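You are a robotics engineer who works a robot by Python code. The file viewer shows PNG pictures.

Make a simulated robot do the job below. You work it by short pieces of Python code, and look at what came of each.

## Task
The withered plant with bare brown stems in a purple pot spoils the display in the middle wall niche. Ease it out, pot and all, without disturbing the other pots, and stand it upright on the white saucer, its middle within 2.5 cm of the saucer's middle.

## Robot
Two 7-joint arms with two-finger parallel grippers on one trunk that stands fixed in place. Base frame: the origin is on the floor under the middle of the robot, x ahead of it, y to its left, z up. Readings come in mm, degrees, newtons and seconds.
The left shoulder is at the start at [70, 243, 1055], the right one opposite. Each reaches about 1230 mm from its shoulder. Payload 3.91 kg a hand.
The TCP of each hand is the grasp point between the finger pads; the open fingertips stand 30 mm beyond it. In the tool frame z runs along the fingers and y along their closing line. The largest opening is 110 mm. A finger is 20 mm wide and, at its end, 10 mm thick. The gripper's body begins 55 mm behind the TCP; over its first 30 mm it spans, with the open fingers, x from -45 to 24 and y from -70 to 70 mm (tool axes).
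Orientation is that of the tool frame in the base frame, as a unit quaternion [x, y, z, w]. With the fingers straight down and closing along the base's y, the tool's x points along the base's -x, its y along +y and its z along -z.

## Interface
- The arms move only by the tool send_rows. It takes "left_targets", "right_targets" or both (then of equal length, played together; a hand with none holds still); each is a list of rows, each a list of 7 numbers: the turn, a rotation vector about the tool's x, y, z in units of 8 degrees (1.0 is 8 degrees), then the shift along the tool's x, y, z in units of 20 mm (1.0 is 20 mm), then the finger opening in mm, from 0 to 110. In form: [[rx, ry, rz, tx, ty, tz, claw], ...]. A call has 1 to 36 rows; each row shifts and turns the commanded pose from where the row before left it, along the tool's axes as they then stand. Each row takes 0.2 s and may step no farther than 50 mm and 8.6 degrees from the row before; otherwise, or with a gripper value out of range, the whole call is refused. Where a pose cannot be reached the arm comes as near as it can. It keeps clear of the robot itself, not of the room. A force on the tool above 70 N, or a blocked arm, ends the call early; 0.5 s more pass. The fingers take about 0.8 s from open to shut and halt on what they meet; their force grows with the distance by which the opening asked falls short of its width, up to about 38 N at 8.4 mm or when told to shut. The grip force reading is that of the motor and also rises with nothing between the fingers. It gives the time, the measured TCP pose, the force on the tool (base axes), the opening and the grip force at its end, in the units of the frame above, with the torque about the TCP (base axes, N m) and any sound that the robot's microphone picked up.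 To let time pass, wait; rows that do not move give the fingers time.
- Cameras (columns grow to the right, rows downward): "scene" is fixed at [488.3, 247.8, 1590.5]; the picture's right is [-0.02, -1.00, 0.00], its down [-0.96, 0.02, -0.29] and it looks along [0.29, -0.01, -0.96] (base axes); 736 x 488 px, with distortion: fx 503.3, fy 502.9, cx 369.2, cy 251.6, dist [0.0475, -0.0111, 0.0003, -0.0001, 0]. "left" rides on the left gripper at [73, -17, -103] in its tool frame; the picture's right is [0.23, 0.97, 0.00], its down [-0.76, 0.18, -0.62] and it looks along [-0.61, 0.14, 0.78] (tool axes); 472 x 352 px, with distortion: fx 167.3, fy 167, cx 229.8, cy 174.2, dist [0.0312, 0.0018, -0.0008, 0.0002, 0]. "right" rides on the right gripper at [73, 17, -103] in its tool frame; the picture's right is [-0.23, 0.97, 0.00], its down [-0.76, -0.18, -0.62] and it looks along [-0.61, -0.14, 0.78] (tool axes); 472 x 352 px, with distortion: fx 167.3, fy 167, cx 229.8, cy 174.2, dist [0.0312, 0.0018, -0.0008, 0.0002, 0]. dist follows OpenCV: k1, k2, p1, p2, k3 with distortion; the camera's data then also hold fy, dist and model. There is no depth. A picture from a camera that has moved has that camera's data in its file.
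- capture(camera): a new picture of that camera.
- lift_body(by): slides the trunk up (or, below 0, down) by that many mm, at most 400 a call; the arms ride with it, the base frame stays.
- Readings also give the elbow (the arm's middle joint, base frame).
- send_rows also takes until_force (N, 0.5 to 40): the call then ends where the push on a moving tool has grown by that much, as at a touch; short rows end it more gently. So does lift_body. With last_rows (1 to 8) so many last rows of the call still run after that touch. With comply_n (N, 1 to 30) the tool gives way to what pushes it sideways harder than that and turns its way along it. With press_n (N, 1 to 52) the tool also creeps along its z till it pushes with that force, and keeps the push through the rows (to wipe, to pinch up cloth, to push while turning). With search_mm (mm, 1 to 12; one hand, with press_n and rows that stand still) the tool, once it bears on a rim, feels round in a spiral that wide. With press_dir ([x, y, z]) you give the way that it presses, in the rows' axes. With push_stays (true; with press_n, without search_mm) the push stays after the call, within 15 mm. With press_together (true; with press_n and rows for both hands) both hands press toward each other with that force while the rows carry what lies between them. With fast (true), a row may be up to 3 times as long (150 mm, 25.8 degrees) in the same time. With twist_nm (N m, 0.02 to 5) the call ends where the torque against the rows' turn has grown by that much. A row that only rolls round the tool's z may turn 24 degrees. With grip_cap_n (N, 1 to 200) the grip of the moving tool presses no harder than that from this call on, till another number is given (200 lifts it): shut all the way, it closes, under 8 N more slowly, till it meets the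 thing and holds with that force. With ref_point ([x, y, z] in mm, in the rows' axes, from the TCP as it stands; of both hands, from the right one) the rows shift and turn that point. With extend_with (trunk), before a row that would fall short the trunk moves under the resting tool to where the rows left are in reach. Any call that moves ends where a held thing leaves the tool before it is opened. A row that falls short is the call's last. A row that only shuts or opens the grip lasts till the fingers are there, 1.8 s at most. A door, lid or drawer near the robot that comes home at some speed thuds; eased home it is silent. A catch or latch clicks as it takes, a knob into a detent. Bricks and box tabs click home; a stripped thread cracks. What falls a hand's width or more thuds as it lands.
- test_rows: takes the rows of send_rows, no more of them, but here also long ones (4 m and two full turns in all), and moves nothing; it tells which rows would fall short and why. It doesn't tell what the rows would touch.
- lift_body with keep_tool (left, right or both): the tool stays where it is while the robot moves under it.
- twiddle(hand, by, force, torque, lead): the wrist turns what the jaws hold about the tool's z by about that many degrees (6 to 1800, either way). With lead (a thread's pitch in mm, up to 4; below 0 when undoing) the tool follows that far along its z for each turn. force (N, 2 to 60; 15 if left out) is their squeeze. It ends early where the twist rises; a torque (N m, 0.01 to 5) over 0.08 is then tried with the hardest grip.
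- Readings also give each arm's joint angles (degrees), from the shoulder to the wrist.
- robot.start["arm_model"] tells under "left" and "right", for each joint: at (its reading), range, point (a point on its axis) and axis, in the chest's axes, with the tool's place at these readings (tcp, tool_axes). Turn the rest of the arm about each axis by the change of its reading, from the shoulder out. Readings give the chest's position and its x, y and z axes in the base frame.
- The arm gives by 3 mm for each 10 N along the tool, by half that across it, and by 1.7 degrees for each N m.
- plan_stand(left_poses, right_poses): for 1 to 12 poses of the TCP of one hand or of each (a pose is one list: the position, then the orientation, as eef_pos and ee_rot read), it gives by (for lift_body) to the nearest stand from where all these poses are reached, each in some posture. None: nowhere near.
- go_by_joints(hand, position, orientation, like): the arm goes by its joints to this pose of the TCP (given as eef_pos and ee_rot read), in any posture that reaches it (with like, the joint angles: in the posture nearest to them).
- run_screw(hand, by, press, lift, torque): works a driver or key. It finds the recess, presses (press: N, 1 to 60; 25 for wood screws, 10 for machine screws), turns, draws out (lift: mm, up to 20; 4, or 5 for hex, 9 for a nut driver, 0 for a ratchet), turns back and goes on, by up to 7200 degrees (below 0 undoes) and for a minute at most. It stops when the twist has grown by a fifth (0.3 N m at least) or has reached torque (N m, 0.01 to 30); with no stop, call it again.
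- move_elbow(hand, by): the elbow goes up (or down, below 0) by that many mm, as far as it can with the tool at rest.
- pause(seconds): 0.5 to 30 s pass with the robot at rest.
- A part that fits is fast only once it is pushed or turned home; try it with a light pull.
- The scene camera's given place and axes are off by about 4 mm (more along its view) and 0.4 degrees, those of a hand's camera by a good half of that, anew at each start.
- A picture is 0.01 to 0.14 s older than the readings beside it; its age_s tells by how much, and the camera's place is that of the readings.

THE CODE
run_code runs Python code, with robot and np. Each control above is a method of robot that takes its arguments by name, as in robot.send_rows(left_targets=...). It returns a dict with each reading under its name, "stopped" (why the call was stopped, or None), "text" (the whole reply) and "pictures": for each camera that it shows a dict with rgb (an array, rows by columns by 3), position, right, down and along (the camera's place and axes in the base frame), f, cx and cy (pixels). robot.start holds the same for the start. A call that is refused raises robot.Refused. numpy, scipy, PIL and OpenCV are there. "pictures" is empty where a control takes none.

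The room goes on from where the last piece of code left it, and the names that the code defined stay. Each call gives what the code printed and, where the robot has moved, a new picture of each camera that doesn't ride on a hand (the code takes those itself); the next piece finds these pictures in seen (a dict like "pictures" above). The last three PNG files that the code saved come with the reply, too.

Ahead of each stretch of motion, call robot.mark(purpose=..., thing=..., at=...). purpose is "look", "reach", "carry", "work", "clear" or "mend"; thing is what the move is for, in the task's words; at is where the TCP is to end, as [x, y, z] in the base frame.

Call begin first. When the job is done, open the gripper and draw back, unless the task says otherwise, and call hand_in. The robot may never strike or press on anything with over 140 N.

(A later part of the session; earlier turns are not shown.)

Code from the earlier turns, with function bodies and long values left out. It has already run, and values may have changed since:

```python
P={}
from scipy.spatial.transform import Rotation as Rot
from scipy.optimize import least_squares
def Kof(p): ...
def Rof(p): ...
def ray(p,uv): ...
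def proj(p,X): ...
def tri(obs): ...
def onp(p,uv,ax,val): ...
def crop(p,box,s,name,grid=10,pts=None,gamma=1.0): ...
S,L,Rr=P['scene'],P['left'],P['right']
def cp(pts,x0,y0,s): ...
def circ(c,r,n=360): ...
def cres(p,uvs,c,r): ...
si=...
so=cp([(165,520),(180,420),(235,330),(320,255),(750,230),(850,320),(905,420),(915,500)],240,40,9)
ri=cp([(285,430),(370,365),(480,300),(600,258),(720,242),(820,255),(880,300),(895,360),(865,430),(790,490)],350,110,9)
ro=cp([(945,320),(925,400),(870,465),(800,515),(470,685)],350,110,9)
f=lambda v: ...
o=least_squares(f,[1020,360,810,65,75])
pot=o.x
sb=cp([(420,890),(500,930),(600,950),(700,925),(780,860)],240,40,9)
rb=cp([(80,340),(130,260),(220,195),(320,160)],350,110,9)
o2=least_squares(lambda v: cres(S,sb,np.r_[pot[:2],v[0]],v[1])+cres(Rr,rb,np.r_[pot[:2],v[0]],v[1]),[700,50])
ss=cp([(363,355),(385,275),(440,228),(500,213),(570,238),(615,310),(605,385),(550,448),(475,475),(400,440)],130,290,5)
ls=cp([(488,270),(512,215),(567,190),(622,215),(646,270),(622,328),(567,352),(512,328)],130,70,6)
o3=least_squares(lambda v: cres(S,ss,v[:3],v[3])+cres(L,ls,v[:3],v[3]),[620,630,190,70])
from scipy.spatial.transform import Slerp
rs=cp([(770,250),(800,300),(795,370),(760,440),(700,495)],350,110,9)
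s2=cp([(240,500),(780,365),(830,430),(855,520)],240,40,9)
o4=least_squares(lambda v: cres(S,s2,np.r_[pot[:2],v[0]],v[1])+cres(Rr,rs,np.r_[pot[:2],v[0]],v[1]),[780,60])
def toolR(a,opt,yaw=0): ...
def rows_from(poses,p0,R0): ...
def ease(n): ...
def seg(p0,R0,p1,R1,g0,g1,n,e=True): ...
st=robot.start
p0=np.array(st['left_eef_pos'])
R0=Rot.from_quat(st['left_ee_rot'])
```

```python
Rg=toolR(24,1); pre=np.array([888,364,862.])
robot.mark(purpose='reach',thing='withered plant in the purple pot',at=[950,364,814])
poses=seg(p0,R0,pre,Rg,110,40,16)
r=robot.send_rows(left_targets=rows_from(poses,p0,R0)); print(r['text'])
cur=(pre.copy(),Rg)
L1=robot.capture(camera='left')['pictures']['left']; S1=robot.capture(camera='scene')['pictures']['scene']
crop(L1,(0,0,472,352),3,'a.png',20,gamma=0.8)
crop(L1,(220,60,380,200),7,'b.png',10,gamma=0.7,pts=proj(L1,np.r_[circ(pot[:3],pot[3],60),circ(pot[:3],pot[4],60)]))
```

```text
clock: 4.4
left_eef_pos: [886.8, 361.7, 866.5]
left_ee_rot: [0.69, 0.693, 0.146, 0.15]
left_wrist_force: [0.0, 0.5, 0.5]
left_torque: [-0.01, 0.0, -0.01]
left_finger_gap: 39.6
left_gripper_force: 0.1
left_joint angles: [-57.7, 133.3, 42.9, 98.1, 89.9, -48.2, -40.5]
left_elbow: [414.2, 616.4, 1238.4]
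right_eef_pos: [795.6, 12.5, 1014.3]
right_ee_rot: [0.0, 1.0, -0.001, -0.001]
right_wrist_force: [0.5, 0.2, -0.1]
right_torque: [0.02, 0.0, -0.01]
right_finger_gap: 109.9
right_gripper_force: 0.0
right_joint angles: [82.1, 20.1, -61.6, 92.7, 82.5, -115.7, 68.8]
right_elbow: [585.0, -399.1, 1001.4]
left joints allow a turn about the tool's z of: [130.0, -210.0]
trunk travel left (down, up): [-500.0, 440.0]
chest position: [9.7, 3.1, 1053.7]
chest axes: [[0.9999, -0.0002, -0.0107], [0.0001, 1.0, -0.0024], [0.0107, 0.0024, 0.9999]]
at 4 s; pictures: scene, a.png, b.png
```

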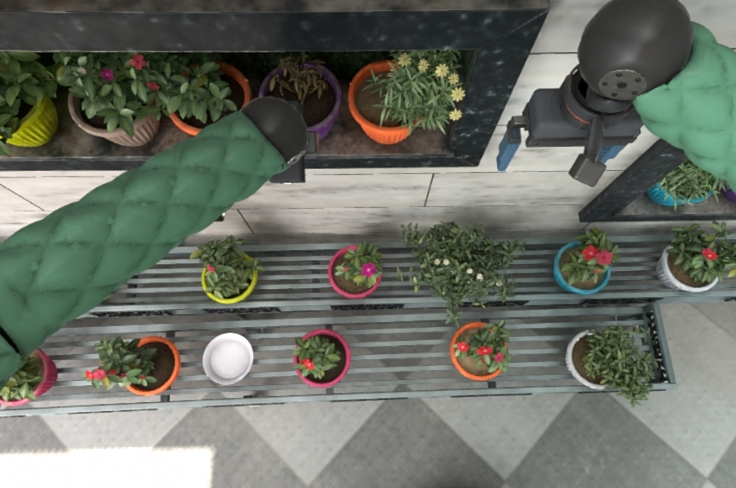

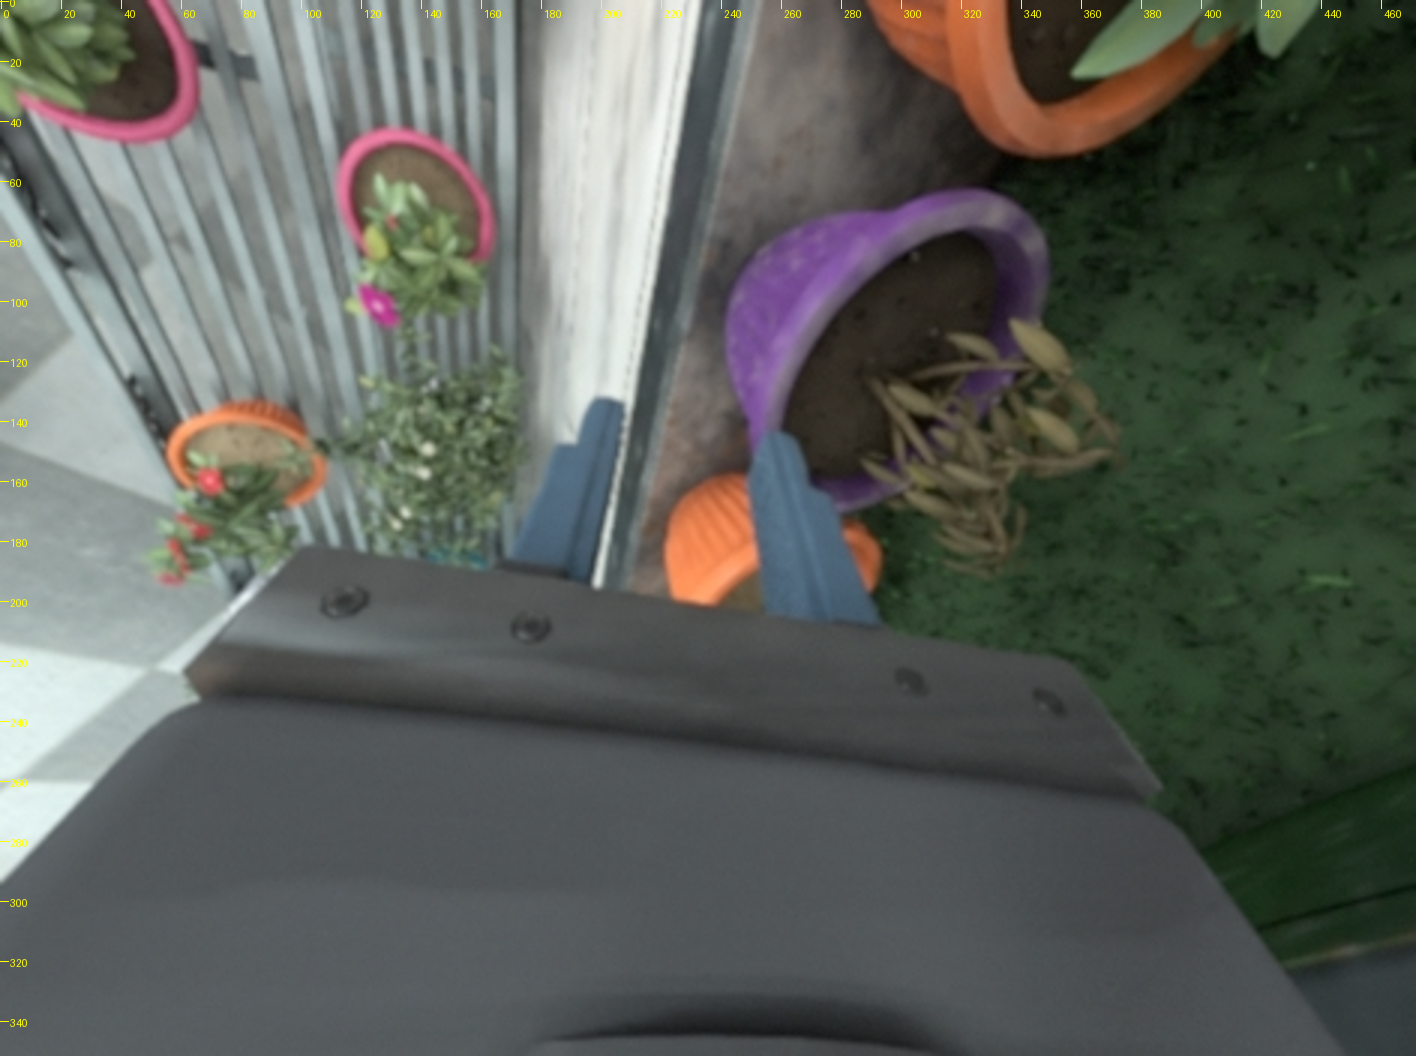

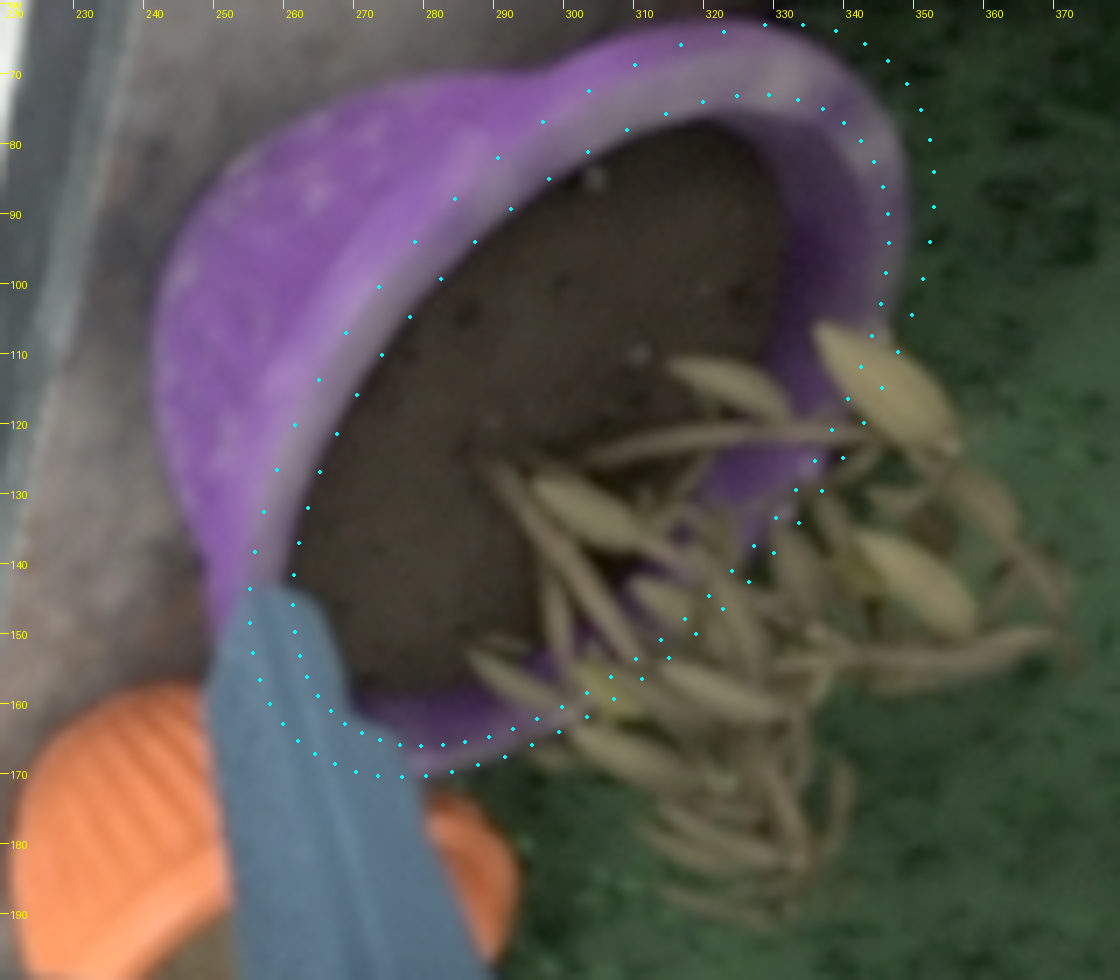

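```python
li=cp([(287,560),(305,480),(355,385),(430,285),(520,200),(610,142),(700,115),(780,118),(840,155),(868,220),(862,290),(400,738),(480,732)],220,60,7)
lo=cp([(870,95),(900,160),(908,230),(893,310),(440,775),(510,752)],220,60,7)
f=lambda v: np.r_[np.array(cres(S,si,v[:3],v[3])+cres(S,so,v[:3],v[4]))*.6,np.array(cres(Rr,ri,v[:3],v[3])+cres(Rr,ro,v[:3],v[4]))*.6,cres(L1,li,v[:3],v[3]),cres(L1,lo,v[:3],v[4])]
o=least_squares(f,pot); print(o.x.round(1),np.round(o.fun,1)); pot2=o.x
f=lambda v: np.r_[np.array(cres(S,si,v[:3],v[3])+cres(S,so,v[:3],v[4]))*.6,cres(L1,li,v[:3],v[3]),cres(L1,lo,v[:3],v[4])]
o=least_squares(f,pot); print('S+L',o.x.round(1),np.round(o.fun,1)); pot3=o.x
lsl=cp([(735,130),(775,180),(787,240),(775,310),(760,360),(370,692),(450,690),(520,668)],220,60,7)
lb=cp([(420,75),(330,100),(240,155),(180,230),(155,320),(160,400)],220,60,7)
for pp in (pot2,pot3):
    o4=least_squares(lambda v: cres(S,s2,np.r_[pp[:2],v[0]],v[1])+cres(Rr,rs,np.r_[pp[:2],v[0]],v[1])+cres(L1,lsl,np.r_[pp[:2],v[0]],v[1]),[780,60]); print('soil',o4.x.round(1),np.round(o4.fun,1))
    o2=least_squares(lambda v: cres(S,sb,np.r_[pp[:2],v[0]],v[1])+cres(Rr,rb,np.r_[pp[:2],v[0]],v[1])+cres(L1,lb,np.r_[pp[:2],v[0]],v[1]),[700,50]); print('base',o2.x.round(1),np.round(o2.fun,1))
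print('stem',tri([(S,(301.5,103.7)),(Rr,(402,156.5)),(L1,cp([(500,470)],220,60,7)[0])]))
print('grain',tri([(Rr,cp([(707,343)],350,110,9)[0]),(L1,cp([(595,178)],220,60,7)[0])]))
print('left leaf',tri([(S,cp([(290,400)],240,40,9)[0]),(Rr,cp([(975,540)],350,110,9)[0]),(L1,cp([(885,385)],220,60,7)[0])]))
# shelf edge: lines from scene and left
def plane(p,a,b):
    n=np.cross(ray(p,a),ray(p,b)); return n/np.linalg.norm(n)
crop(L1,(180,0,300,200),5,'a.png',10,gamma=0.7)
crop(L1,(220,50,380,200),7,'b.png',10,gamma=0.6,pts=proj(L1,np.r_[circ(pot2[:3],pot2[3],60),circ(pot2[:3],pot2[4],60)]))
print(L1['position'])
```

```text
[1026.4  363.8  800.8   64.2   74. ] [ 1.2  1.5  1.  -1.  -1.  -0.4 -0.2 -0.2 -0.1  0.9  1.7  1.7  0.8  1.5
  1.5  1.5  2.2  1.1  1.   0.5  0.1 -1.  -0.8 -1.2 -1.5 -1.  -0.1  1.5
  2.6  0.1 -0.1  1.6  1.5 -0.4  2.   0.6  1.3  0.5  0.3  0.3  0.3 -0.5
 -0.7 -0.4 -0.1 -1.3 -1.6 -1.3 -2.3 -2.7 -2.1 -2.2  0.5 -0. ]
S+L [1028.3  363.1  798.6   64.7   74.6] [ 1.6  2.   1.4 -0.7 -0.9 -0.5 -0.6 -0.8 -0.9  0.1  0.9  2.   1.1  1.8
  1.6  1.5  1.4  0.2  0.  -0.4  0.2  0.8  0.  -0.2 -0.2 -0.  -0.6 -0.6
 -0.1  0.5 -0.5 -1.1 -0.5 -2.  -2.1 -1.3 -1.2  1.3  1. ]
soil [787.7  61.1] [ 3.6  2.3  1.9  1.  -0.9 -1.1  0.5  3.9  4.  -0.7 -1.4 -2.3 -4.4 -5.3
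 -1.6 -0.8  1.3]
base [715.5  50.3] [ 0.8 -1.1  0.   0.1 -0.2  0.7  1.  -0.7 -2.9  1.1 -1.   0.9  2.3  0.5
 -1.5]
soil [787.2  61.1] [ 4.1  0.6  0.6  0.2  1.1  0.7  1.9  4.7  4.4 -0.2 -1.4 -2.6 -5.1 -6.2
 -1.6 -1.4  0.3]
base [716.1  52. ] [ 1.1 -0.5  0.6  0.1 -1.1 -1.1  0.4 -0.5 -2.3  0.2 -0.9  1.6  3.   1.
 -1.6]
stem (array([1019.8,  361.1,  787.4]), [array([0.6, 0.3]), array([0.4, 0.2]), array([ 0.1, -0.6])])
grain (array([1013.9,  411.7,  780.5]), [array([0.3, 0.7]), array([-1.3, -0.2])])
left leaf (array([1017.7,  403.8,  849.4]), [array([0.6, 0.4]), array([-0.6, -0.6]), array([ 2.8, -0.4])])
[829.3 434.8 953. ]
at 4 s; pictures: a.png, b.png
```

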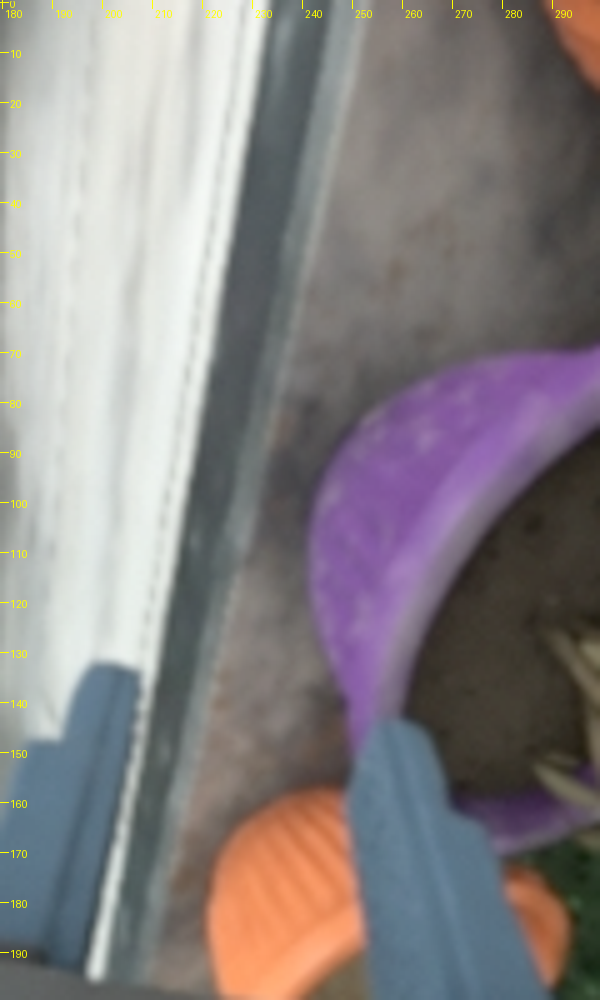

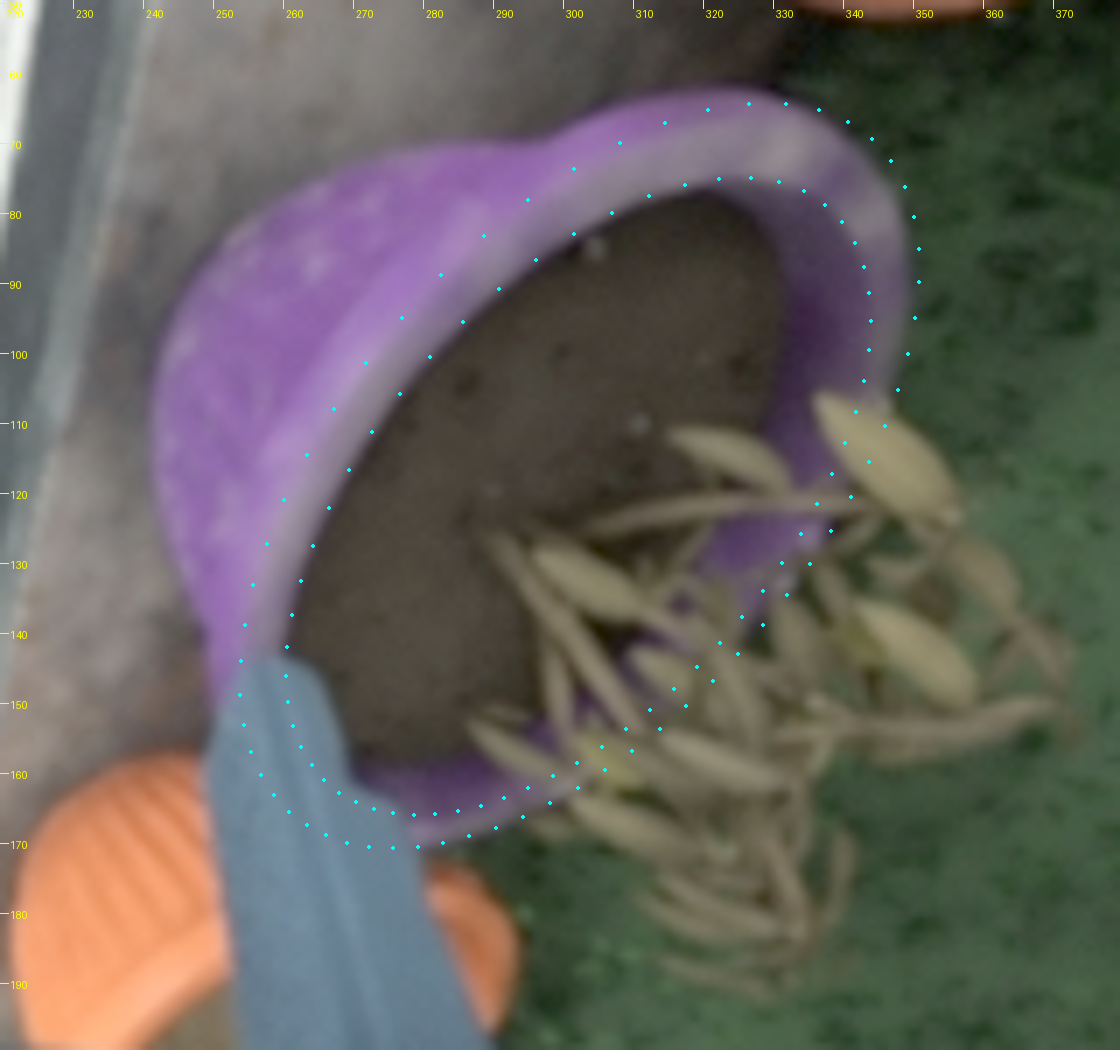

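```python
crop(S,(480,0,736,200),5,'a.png',20,gamma=0.6)
for uv in [(537,90),(527,146),(527,128),(523,108)]:
    print(uv,onp(S,uv,1,12.4+66).round(), onp(S,uv,1,12.4+70).round())
print('top edge from left cam', [onp(L1,uv,0,962).round() for uv in [(430,322),(470,312)]])
# shelf front edge
n1=plane(S,(100,156.3),(440,153.3)); n2=plane(L1,(251,0),(211,190))
A=np.array([n1,n2,[0,1,0]]); print('shelf edge',np.linalg.solve(A,[n1@S['position'],n2@L1['position'],364]))
n1=plane(S,(300,51),(470,48.5)); n2=plane(L1,(430,322),(470,312))
A=np.array([n1,n2,[0,1,0]]); print('top edge',np.linalg.solve(A,[n1@S['position'],n2@L1['position'],364]))
```

```text
(537, 90) [ 783.   78. 1162.] [ 776.   82. 1172.]
(527, 146) [ 747.   78. 1117.] [ 741.   82. 1128.]
(527, 128) [ 764.   78. 1123.] [ 758.   82. 1134.]
(523, 108) [ 791.   78. 1118.] [ 784.   82. 1130.]
top edge from left cam [array([962., 340., 985.]), array([962., 360., 984.])]
shelf edge [908.65913862 364.         802.26430981]
top edge [973.85898708 364.         986.52732841]
at 4 s; pictures: a.png
```

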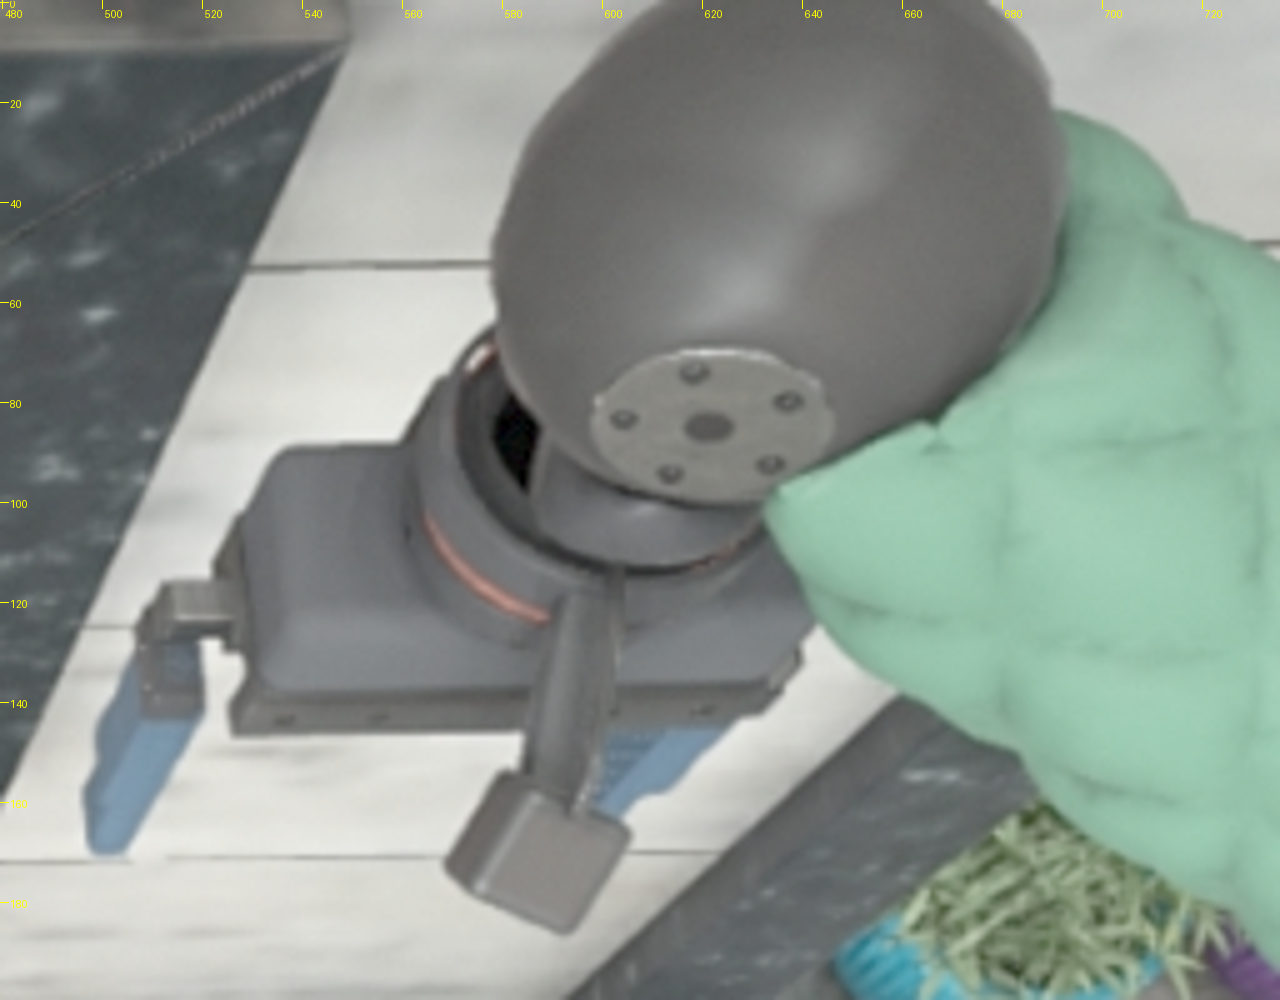

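```python
def now(r): return np.array(r['left_eef_pos'],float),Rot.from_quat(r['left_ee_rot'])
def brief(r):
    print({k:r[k] for k in r if k in('stopped','clock') or (k.startswith('left') and 'allow' not in k)})
    if 'sound' in r['text'].lower(): print(r['text'])
pc,Rc=now(r)
Rg=toolR(20,1); zt=Rg.apply([0,0,1])
lip=np.array([957.5,363.2,796.])
A_=lip-zt*40
robot.mark(purpose='reach',thing='withered plant in the purple pot',at=[952,363,810])
def bez(ps,s):
    ps=[np.array(p,float) for p in ps]
    while len(ps)>1: ps=[a+(b-a)*s for a,b in zip(ps[:-1],ps[1:])]
    return ps[0]
sl=Slerp([0,1],Rot.concatenate([Rc,Rg]))
poses=[(bez([pc,A_-zt*18,A_],s),sl(min(s,1)),40-12*s) for s in ease(5)]
r=robot.send_rows(left_targets=rows_from(poses,pc,Rc)); brief(r); print(A_,Rg.as_quat())
L2=robot.capture(camera='left')['pictures']['left']
crop(L2,(150,30,400,230),5,'b.png',10,gamma=0.7,pts=proj(L2,np.r_[circ(pot2[:3],pot2[3],90),circ(pot2[:3],pot2[4],90)]))
```

```text
{'stopped': None, 'clock': 5.8, 'left_eef_pos': [943.8, 364.8, 831.0], 'left_ee_rot': [0.697, 0.696, 0.124, 0.121], 'left_wrist_force': [0.2, -0.5, 1.1], 'left_torque': [-0.02, 0.02, 0.0], 'left_finger_gap': 28.0, 'left_gripper_force': 0.1, 'left_joint angles': [-64.2, 138.4, 45.1, 86.8, 97.7, -49.1, -49.3], 'left_elbow': [461.9, 583.3, 1214.3]}
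[943.81919427 363.2        833.58770483] [0.69636424 0.69636424 0.1227878  0.1227878 ]
at 6 s; pictures: scene, b.png
```

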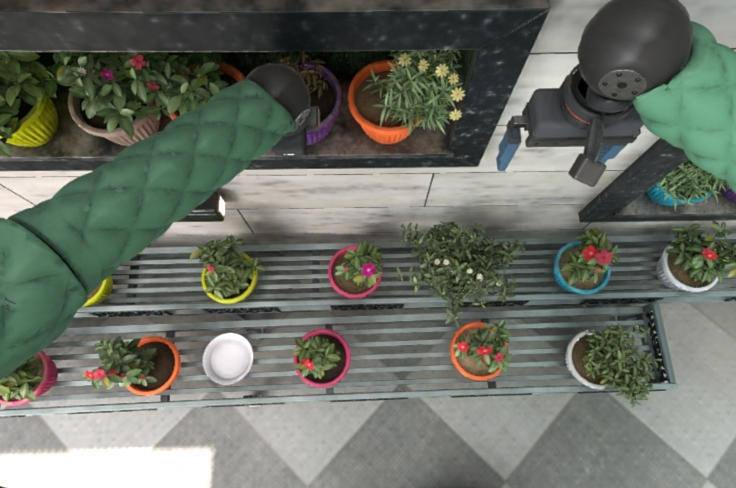

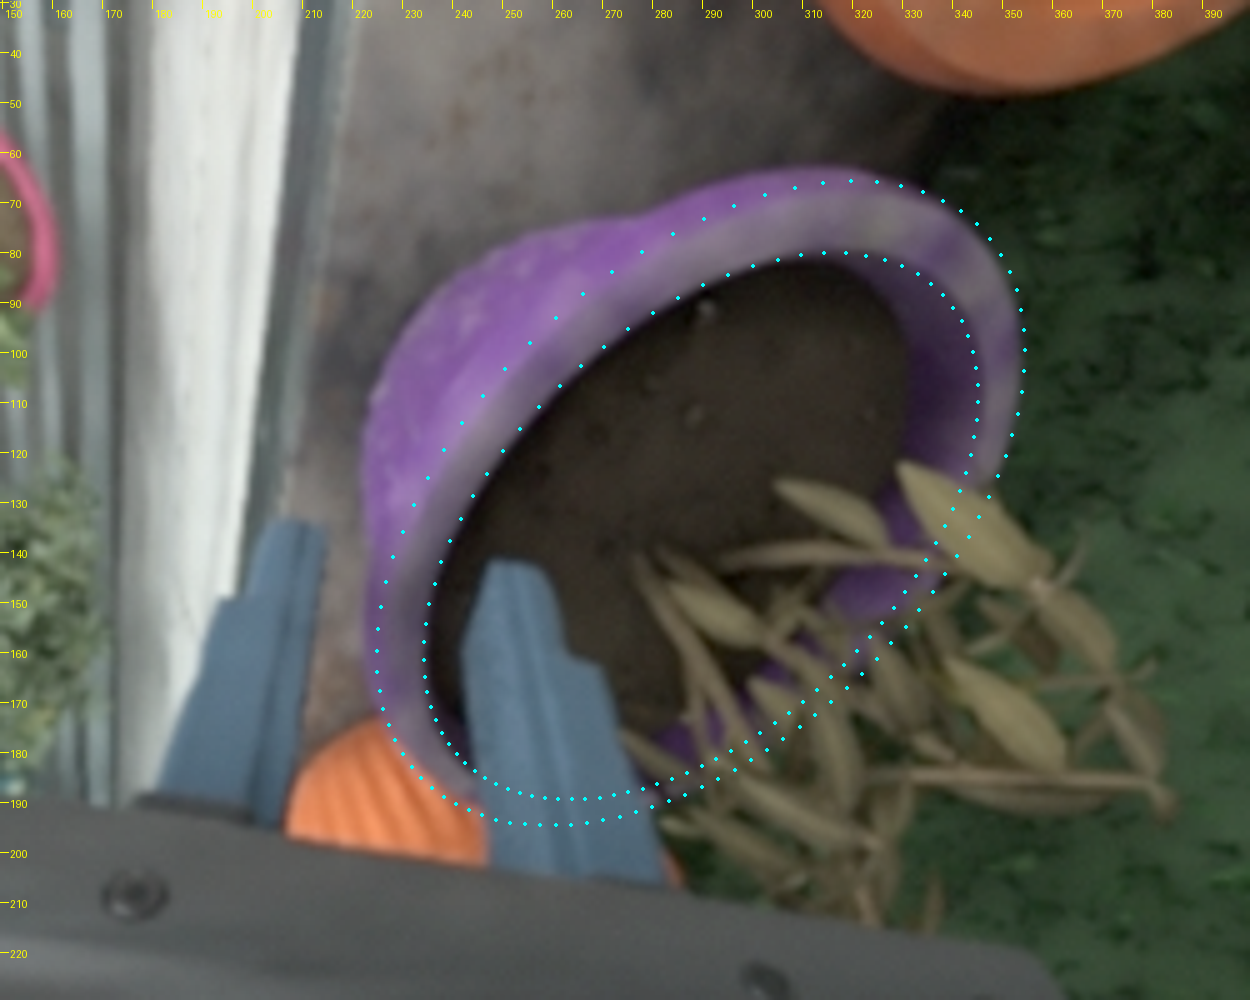

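```python
rows=[[0,0,0,-0.25/6*1,0,4/20,28] for i in range(3)]+[[0,0,0,0,0,3/20,28] for i in range(6)]
r=robot.send_rows(left_targets=rows,until_force=3); print(r['text'])
L3=robot.capture(camera='left')['pictures']['left']
crop(L3,(150,30,400,230),5,'b.png',10,gamma=0.7,pts=proj(L3,np.r_[circ(pot2[:3],pot2[3],90),circ(pot2[:3],pot2[4],90)]))
```

```text
clock: 8.1
left_eef_pos: [954.8, 363.2, 809.7]
left_ee_rot: [0.696, 0.696, 0.123, 0.122]
left_wrist_force: [-0.1, -0.8, 1.1]
left_torque: [-0.03, -0.05, -0.02]
left_finger_gap: 28.1
left_gripper_force: 0.3
left_joint angles: [-65.1, 140.4, 42.9, 84.9, 99.1, -46.3, -49.8]
left_elbow: [475.4, 566.3, 1210.9]
right_eef_pos: [795.9, 12.6, 1014.1]
right_ee_rot: [0.0, 1.0, -0.002, -0.001]
right_wrist_force: [0.4, 0.0, 0.1]
right_torque: [0.0, -0.05, 0.01]
right_finger_gap: 109.9
right_gripper_force: 0.0
right_joint angles: [82.2, 20.1, -61.5, 92.7, 82.5, -115.7, 68.9]
right_elbow: [585.0, -399.1, 1001.4]
left joints allow a turn about the tool's z of: [120.0, -220.0]
trunk travel left (down, up): [-499.0, 441.0]
chest position: [12.2, 2.8, 1052.4]
chest axes: [[0.9999, -0.0001, -0.0113], [0.0, 1.0, -0.0021], [0.0113, 0.0021, 0.9999]]
stopped in row 9 (left hand): the force on the tool changed by as much as was asked; the commanded pose now lies on the row's line, as far along as the tool got
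at 8 s; pictures: scene, b.png
```

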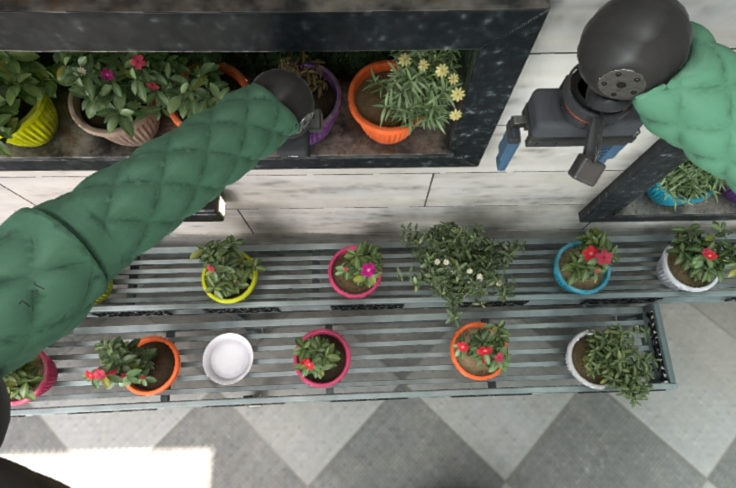

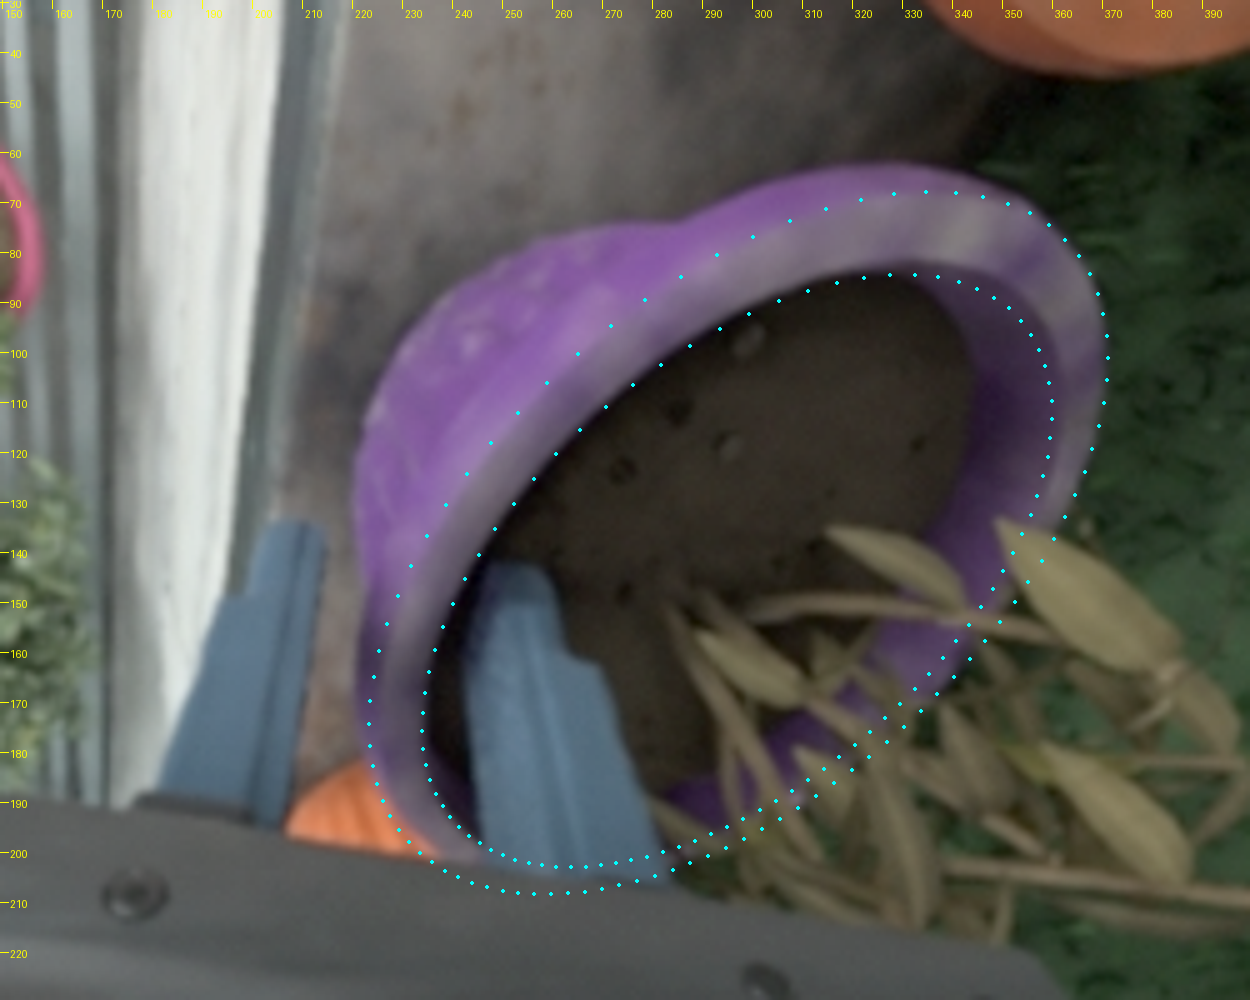

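```python
rows=[[0,0,0,0,0,-2.2/20,20],[0,0,0,0,0,0,0],[0,0,0,0,0,0,0],[0,0,0,0,0,0,0]]
r=robot.send_rows(left_targets=rows); brief(r)
L4=robot.capture(camera='left')['pictures']['left']
crop(L4,(150,30,400,230),5,'b.png',10,gamma=0.7,pts=proj(L4,np.r_[circ(pot2[:3],pot2[3],90),circ(pot2[:3],pot2[4],90)]))
```

```text
{'stopped': None, 'clock': 9.2, 'left_eef_pos': [952.3, 363.1, 812.4], 'left_ee_rot': [0.698, 0.695, 0.126, 0.12], 'left_wrist_force': [-0.1, -0.9, 1.8], 'left_mean force': [-0.27, -1.08, 2.7], 'left_torque': [-0.01, -0.04, -0.1], 'left_finger_gap': 13.5, 'left_gripper_force': 37.8, 'left_joint angles': [-64.8, 140.4, 42.7, 85.1, 98.9, -46.5, -49.7], 'left_elbow': [471.2, 565.1, 1213.4]}
at 9 s; pictures: scene, b.png
```

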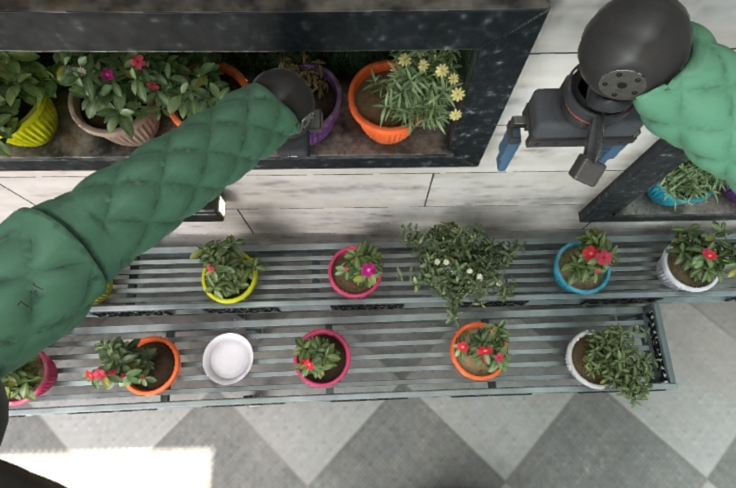

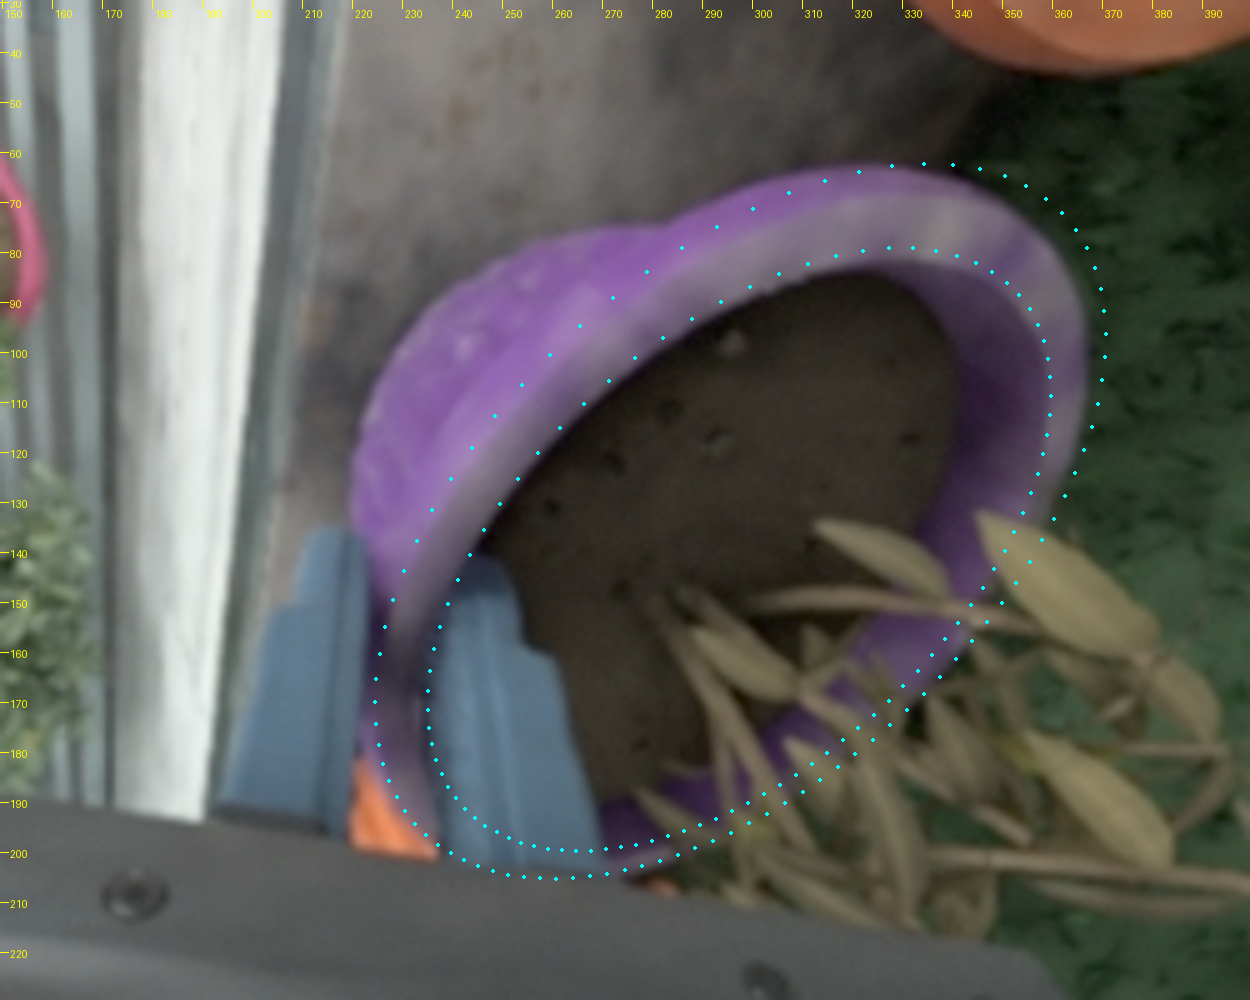

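```python
pc,Rc=now(r); grip_pose=(pc.copy(),Rc)
robot.mark(purpose='carry',thing='withered plant in the purple pot',at=[548,631,275])
Rcmd=Rg
poses=seg(pc,Rg,pc+[-4,0,16],Rg,0,0,4)
poses+= [poses[-1]]*2
r=robot.send_rows(left_targets=rows_from(poses,pc,Rg)); brief(r)
L5=robot.capture(camera='left')['pictures']['left']
crop(L5,(150,30,400,230),5,'b.png',10,gamma=0.7,pts=proj(L4,np.r_[circ(pot2[:3],pot2[3],90),circ(pot2[:3],pot2[4],90)]))
R5=robot.capture(camera='right')['pictures']['right']
crop(R5,(330,100,472,230),7,'c.png',10,gamma=0.7)
```

```text
{'stopped': None, 'clock': 10.5, 'left_eef_pos': [948.4, 362.7, 826.2], 'left_ee_rot': [0.698, 0.695, 0.123, 0.118], 'left_wrist_force': [0.8, -1.0, -6.9], 'left_mean force': [0.48, -0.02, -6.68], 'left_torque': [-0.02, 0.31, -0.02], 'left_finger_gap': 13.9, 'left_gripper_force': 38.2, 'left_joint angles': [-63.5, 139.9, 42.8, 86.0, 99.6, -47.8, -49.9], 'left_elbow': [466.8, 572.7, 1220.7]}
at 11 s; pictures: scene, b.png, c.png
```

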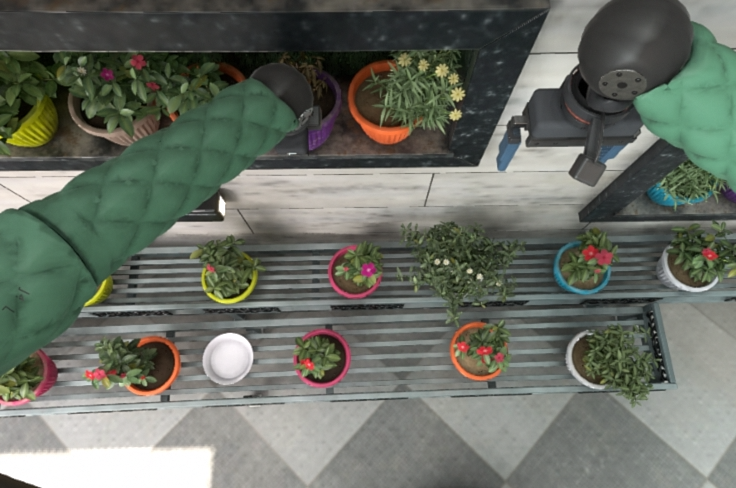

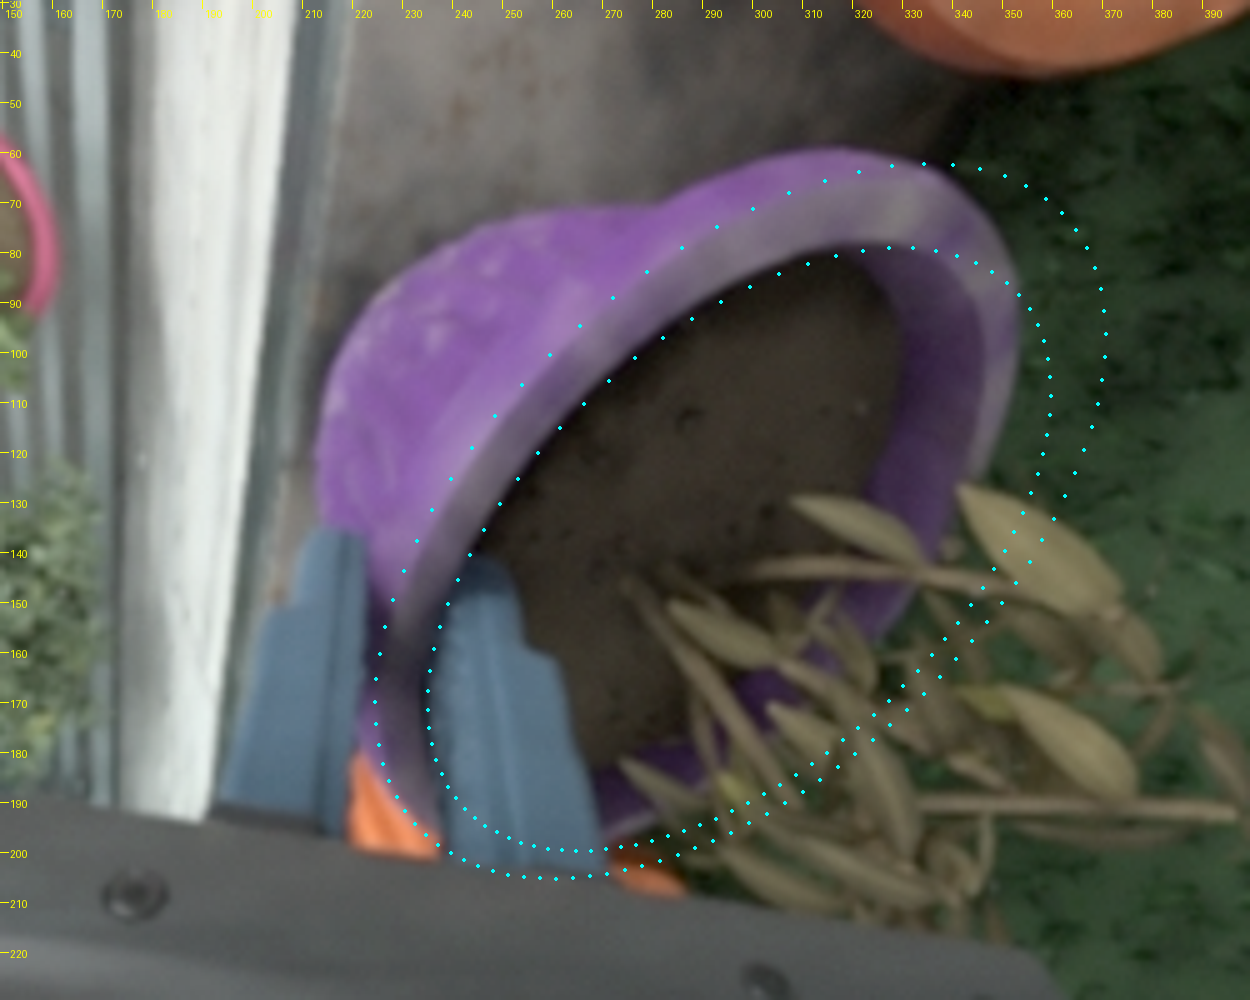

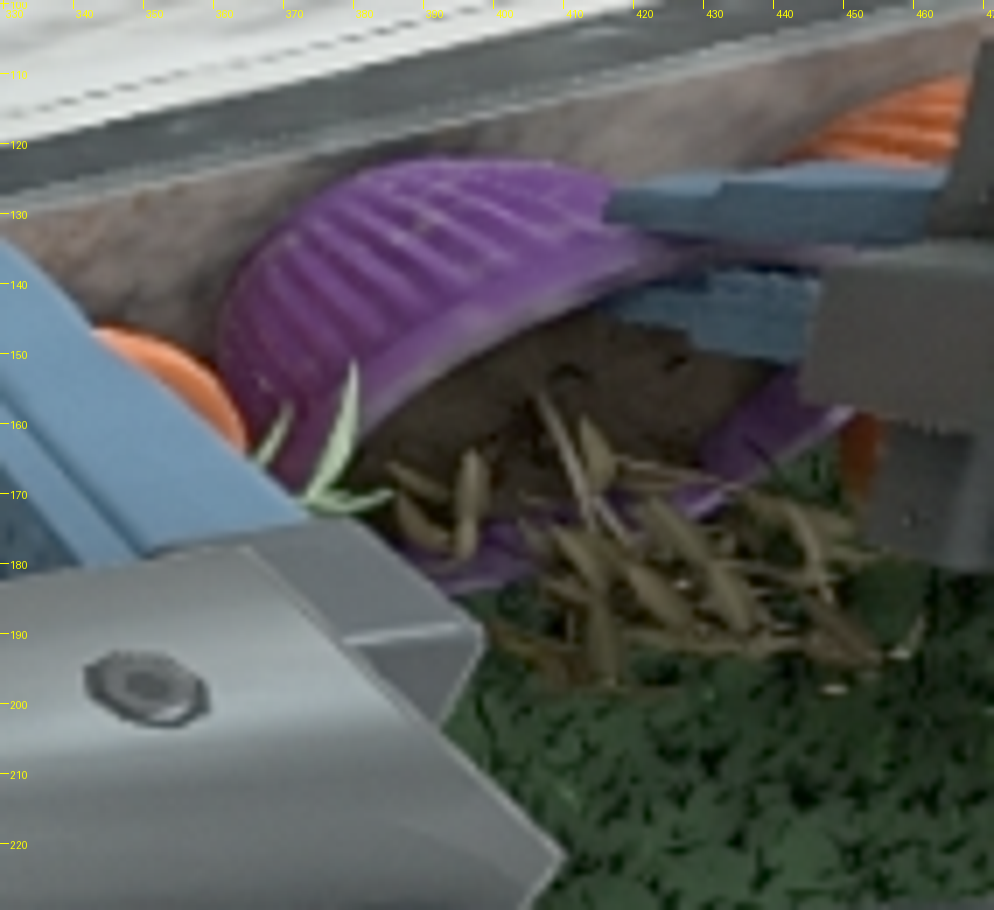

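```python
def rim_fit(p,inner,outer,x0,ri=64.2,ro=74.3,extra=None):
    def f(v):
        c=v[:3]; n=Rot.from_euler('xy',v[3:5],degrees=True).apply([0,0,1]); out=[]
        for uvs,rr in ((inner,ri),(outer,ro)):
            for uv in uvs:
                d=ray(p,uv); X=p['position']+d*((c-p['position'])@n)/(d@n); out.append(np.linalg.norm(X-c)-rr)
        return out
    o=least_squares(f,x0); return o.x,np.std(o.fun)
i4=cp([(432,680),(455,600),(500,520),(570,425),(660,345),(760,288),(860,268),(950,280),(1010,330),(1030,410),(1015,490),(620,858),(690,842)],150,30,5)
o4_=cp([(1030,215),(1075,280),(1087,350),(1075,440),(1050,515),(650,875)],150,30,5)
i5=cp([(432,680),(455,600),(500,515),(570,415),(660,325),(760,262),(850,240),(920,255),(970,310),(985,380),(965,460),(620,825),(690,795)],150,30,5)
o5=cp([(965,195),(1005,255),(1020,330),(1008,410),(985,475),(620,848)],150,30,5)
print(rim_fit(L4,i4,o4_,[1027,363,800,0,0]))
print(rim_fit(L5,i5,o5,[1027,363,800,0,0]))
crop(R5,(350,110,472,170),10,'c.png',10,gamma=0.6)
r=robot.pause(seconds=1); brief(r)
```

```text
(array([ 1.02783018e+03,  3.61210147e+02,  7.99798579e+02, -2.04434058e+00,
        7.20678622e-02]), np.float64(0.5801111525126061))
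(array([1022.62658741,  363.78996935,  804.71301362,   -2.23290462,
          7.20181087]), np.float64(0.7526685042847727))
{'stopped': None, 'clock': 11.5, 'left_eef_pos': [948.5, 362.7, 826.3], 'left_ee_rot': [0.698, 0.695, 0.123, 0.118], 'left_wrist_force': [1.0, 0.4, -6.6], 'left_mean force': [0.42, 0.29, -6.88], 'left_torque': [0.0, 0.37, -0.05], 'left_finger_gap': 13.9, 'left_gripper_force': 37.9, 'left_joint angles': [-63.5, 139.9, 42.8, 86.1, 99.6, -47.8, -49.8], 'left_elbow': [466.8, 572.7, 1220.7]}
at 12 s; pictures: scene, c.png
```

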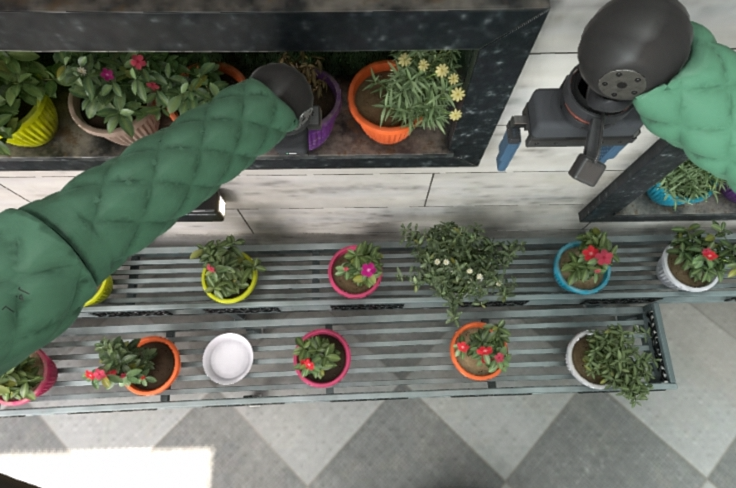

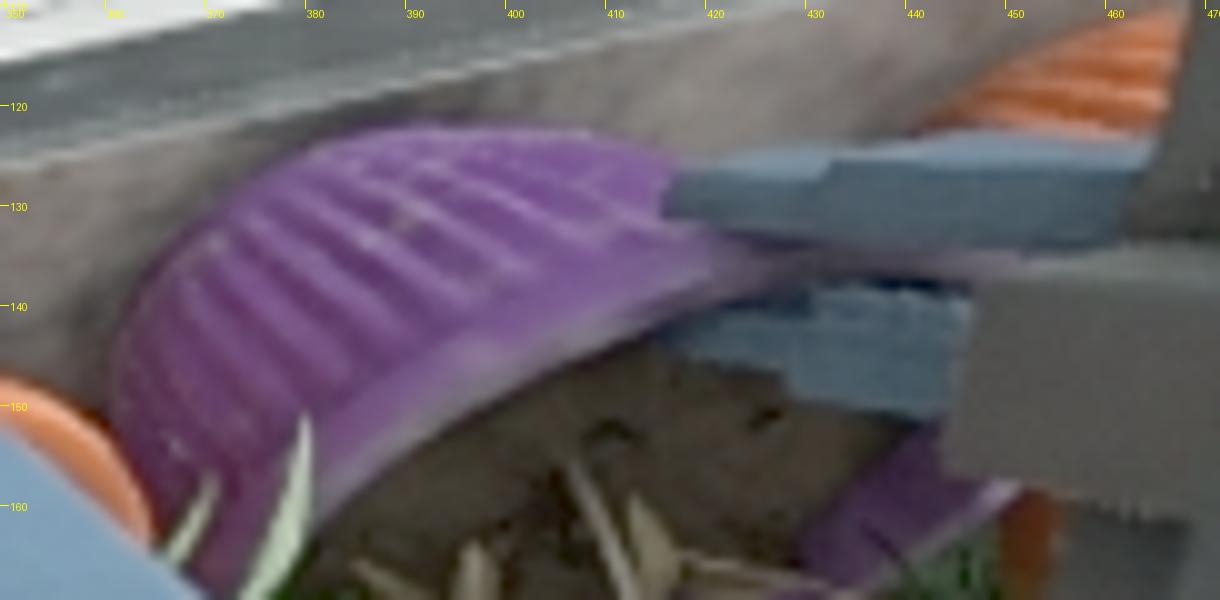

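```python
pc,Rc=now(r)
piv=pc+Rg.apply([0,0,17])
def about(piv,a): 
    Q=toolR(a,1); return (piv-Q.apply([0,0,17]),Q,0)
poses=[about(piv,20+10*s) for s in ease(4)]; poses+=[poses[-1]]*2
r=robot.send_rows(left_targets=rows_from(poses,pc,Rg)); brief(r); Rcmd=toolR(30,1)
L6=robot.capture(camera='left')['pictures']['left']
crop(L6,(150,30,400,230),5,'b.png',10,gamma=0.7)
R6=robot.capture(camera='right')['pictures']['right']
crop(R6,(330,100,472,230),7,'c.png',10,gamma=0.7)
```

```text
{'stopped': None, 'clock': 13.1, 'left_eef_pos': [946.3, 363.2, 825.4], 'left_ee_rot': [0.684, 0.683, 0.185, 0.181], 'left_wrist_force': [0.7, 0.5, -6.1], 'left_mean force': [1.13, 0.07, -6.18], 'left_torque': [-0.01, 0.21, -0.03], 'left_finger_gap': 14.4, 'left_gripper_force': 38.0, 'left_joint angles': [-61.2, 138.8, 39.2, 91.6, 85.3, -38.5, -36.8], 'left_elbow': [456.0, 581.5, 1231.5]}
at 13 s; pictures: scene, b.png, c.png
```

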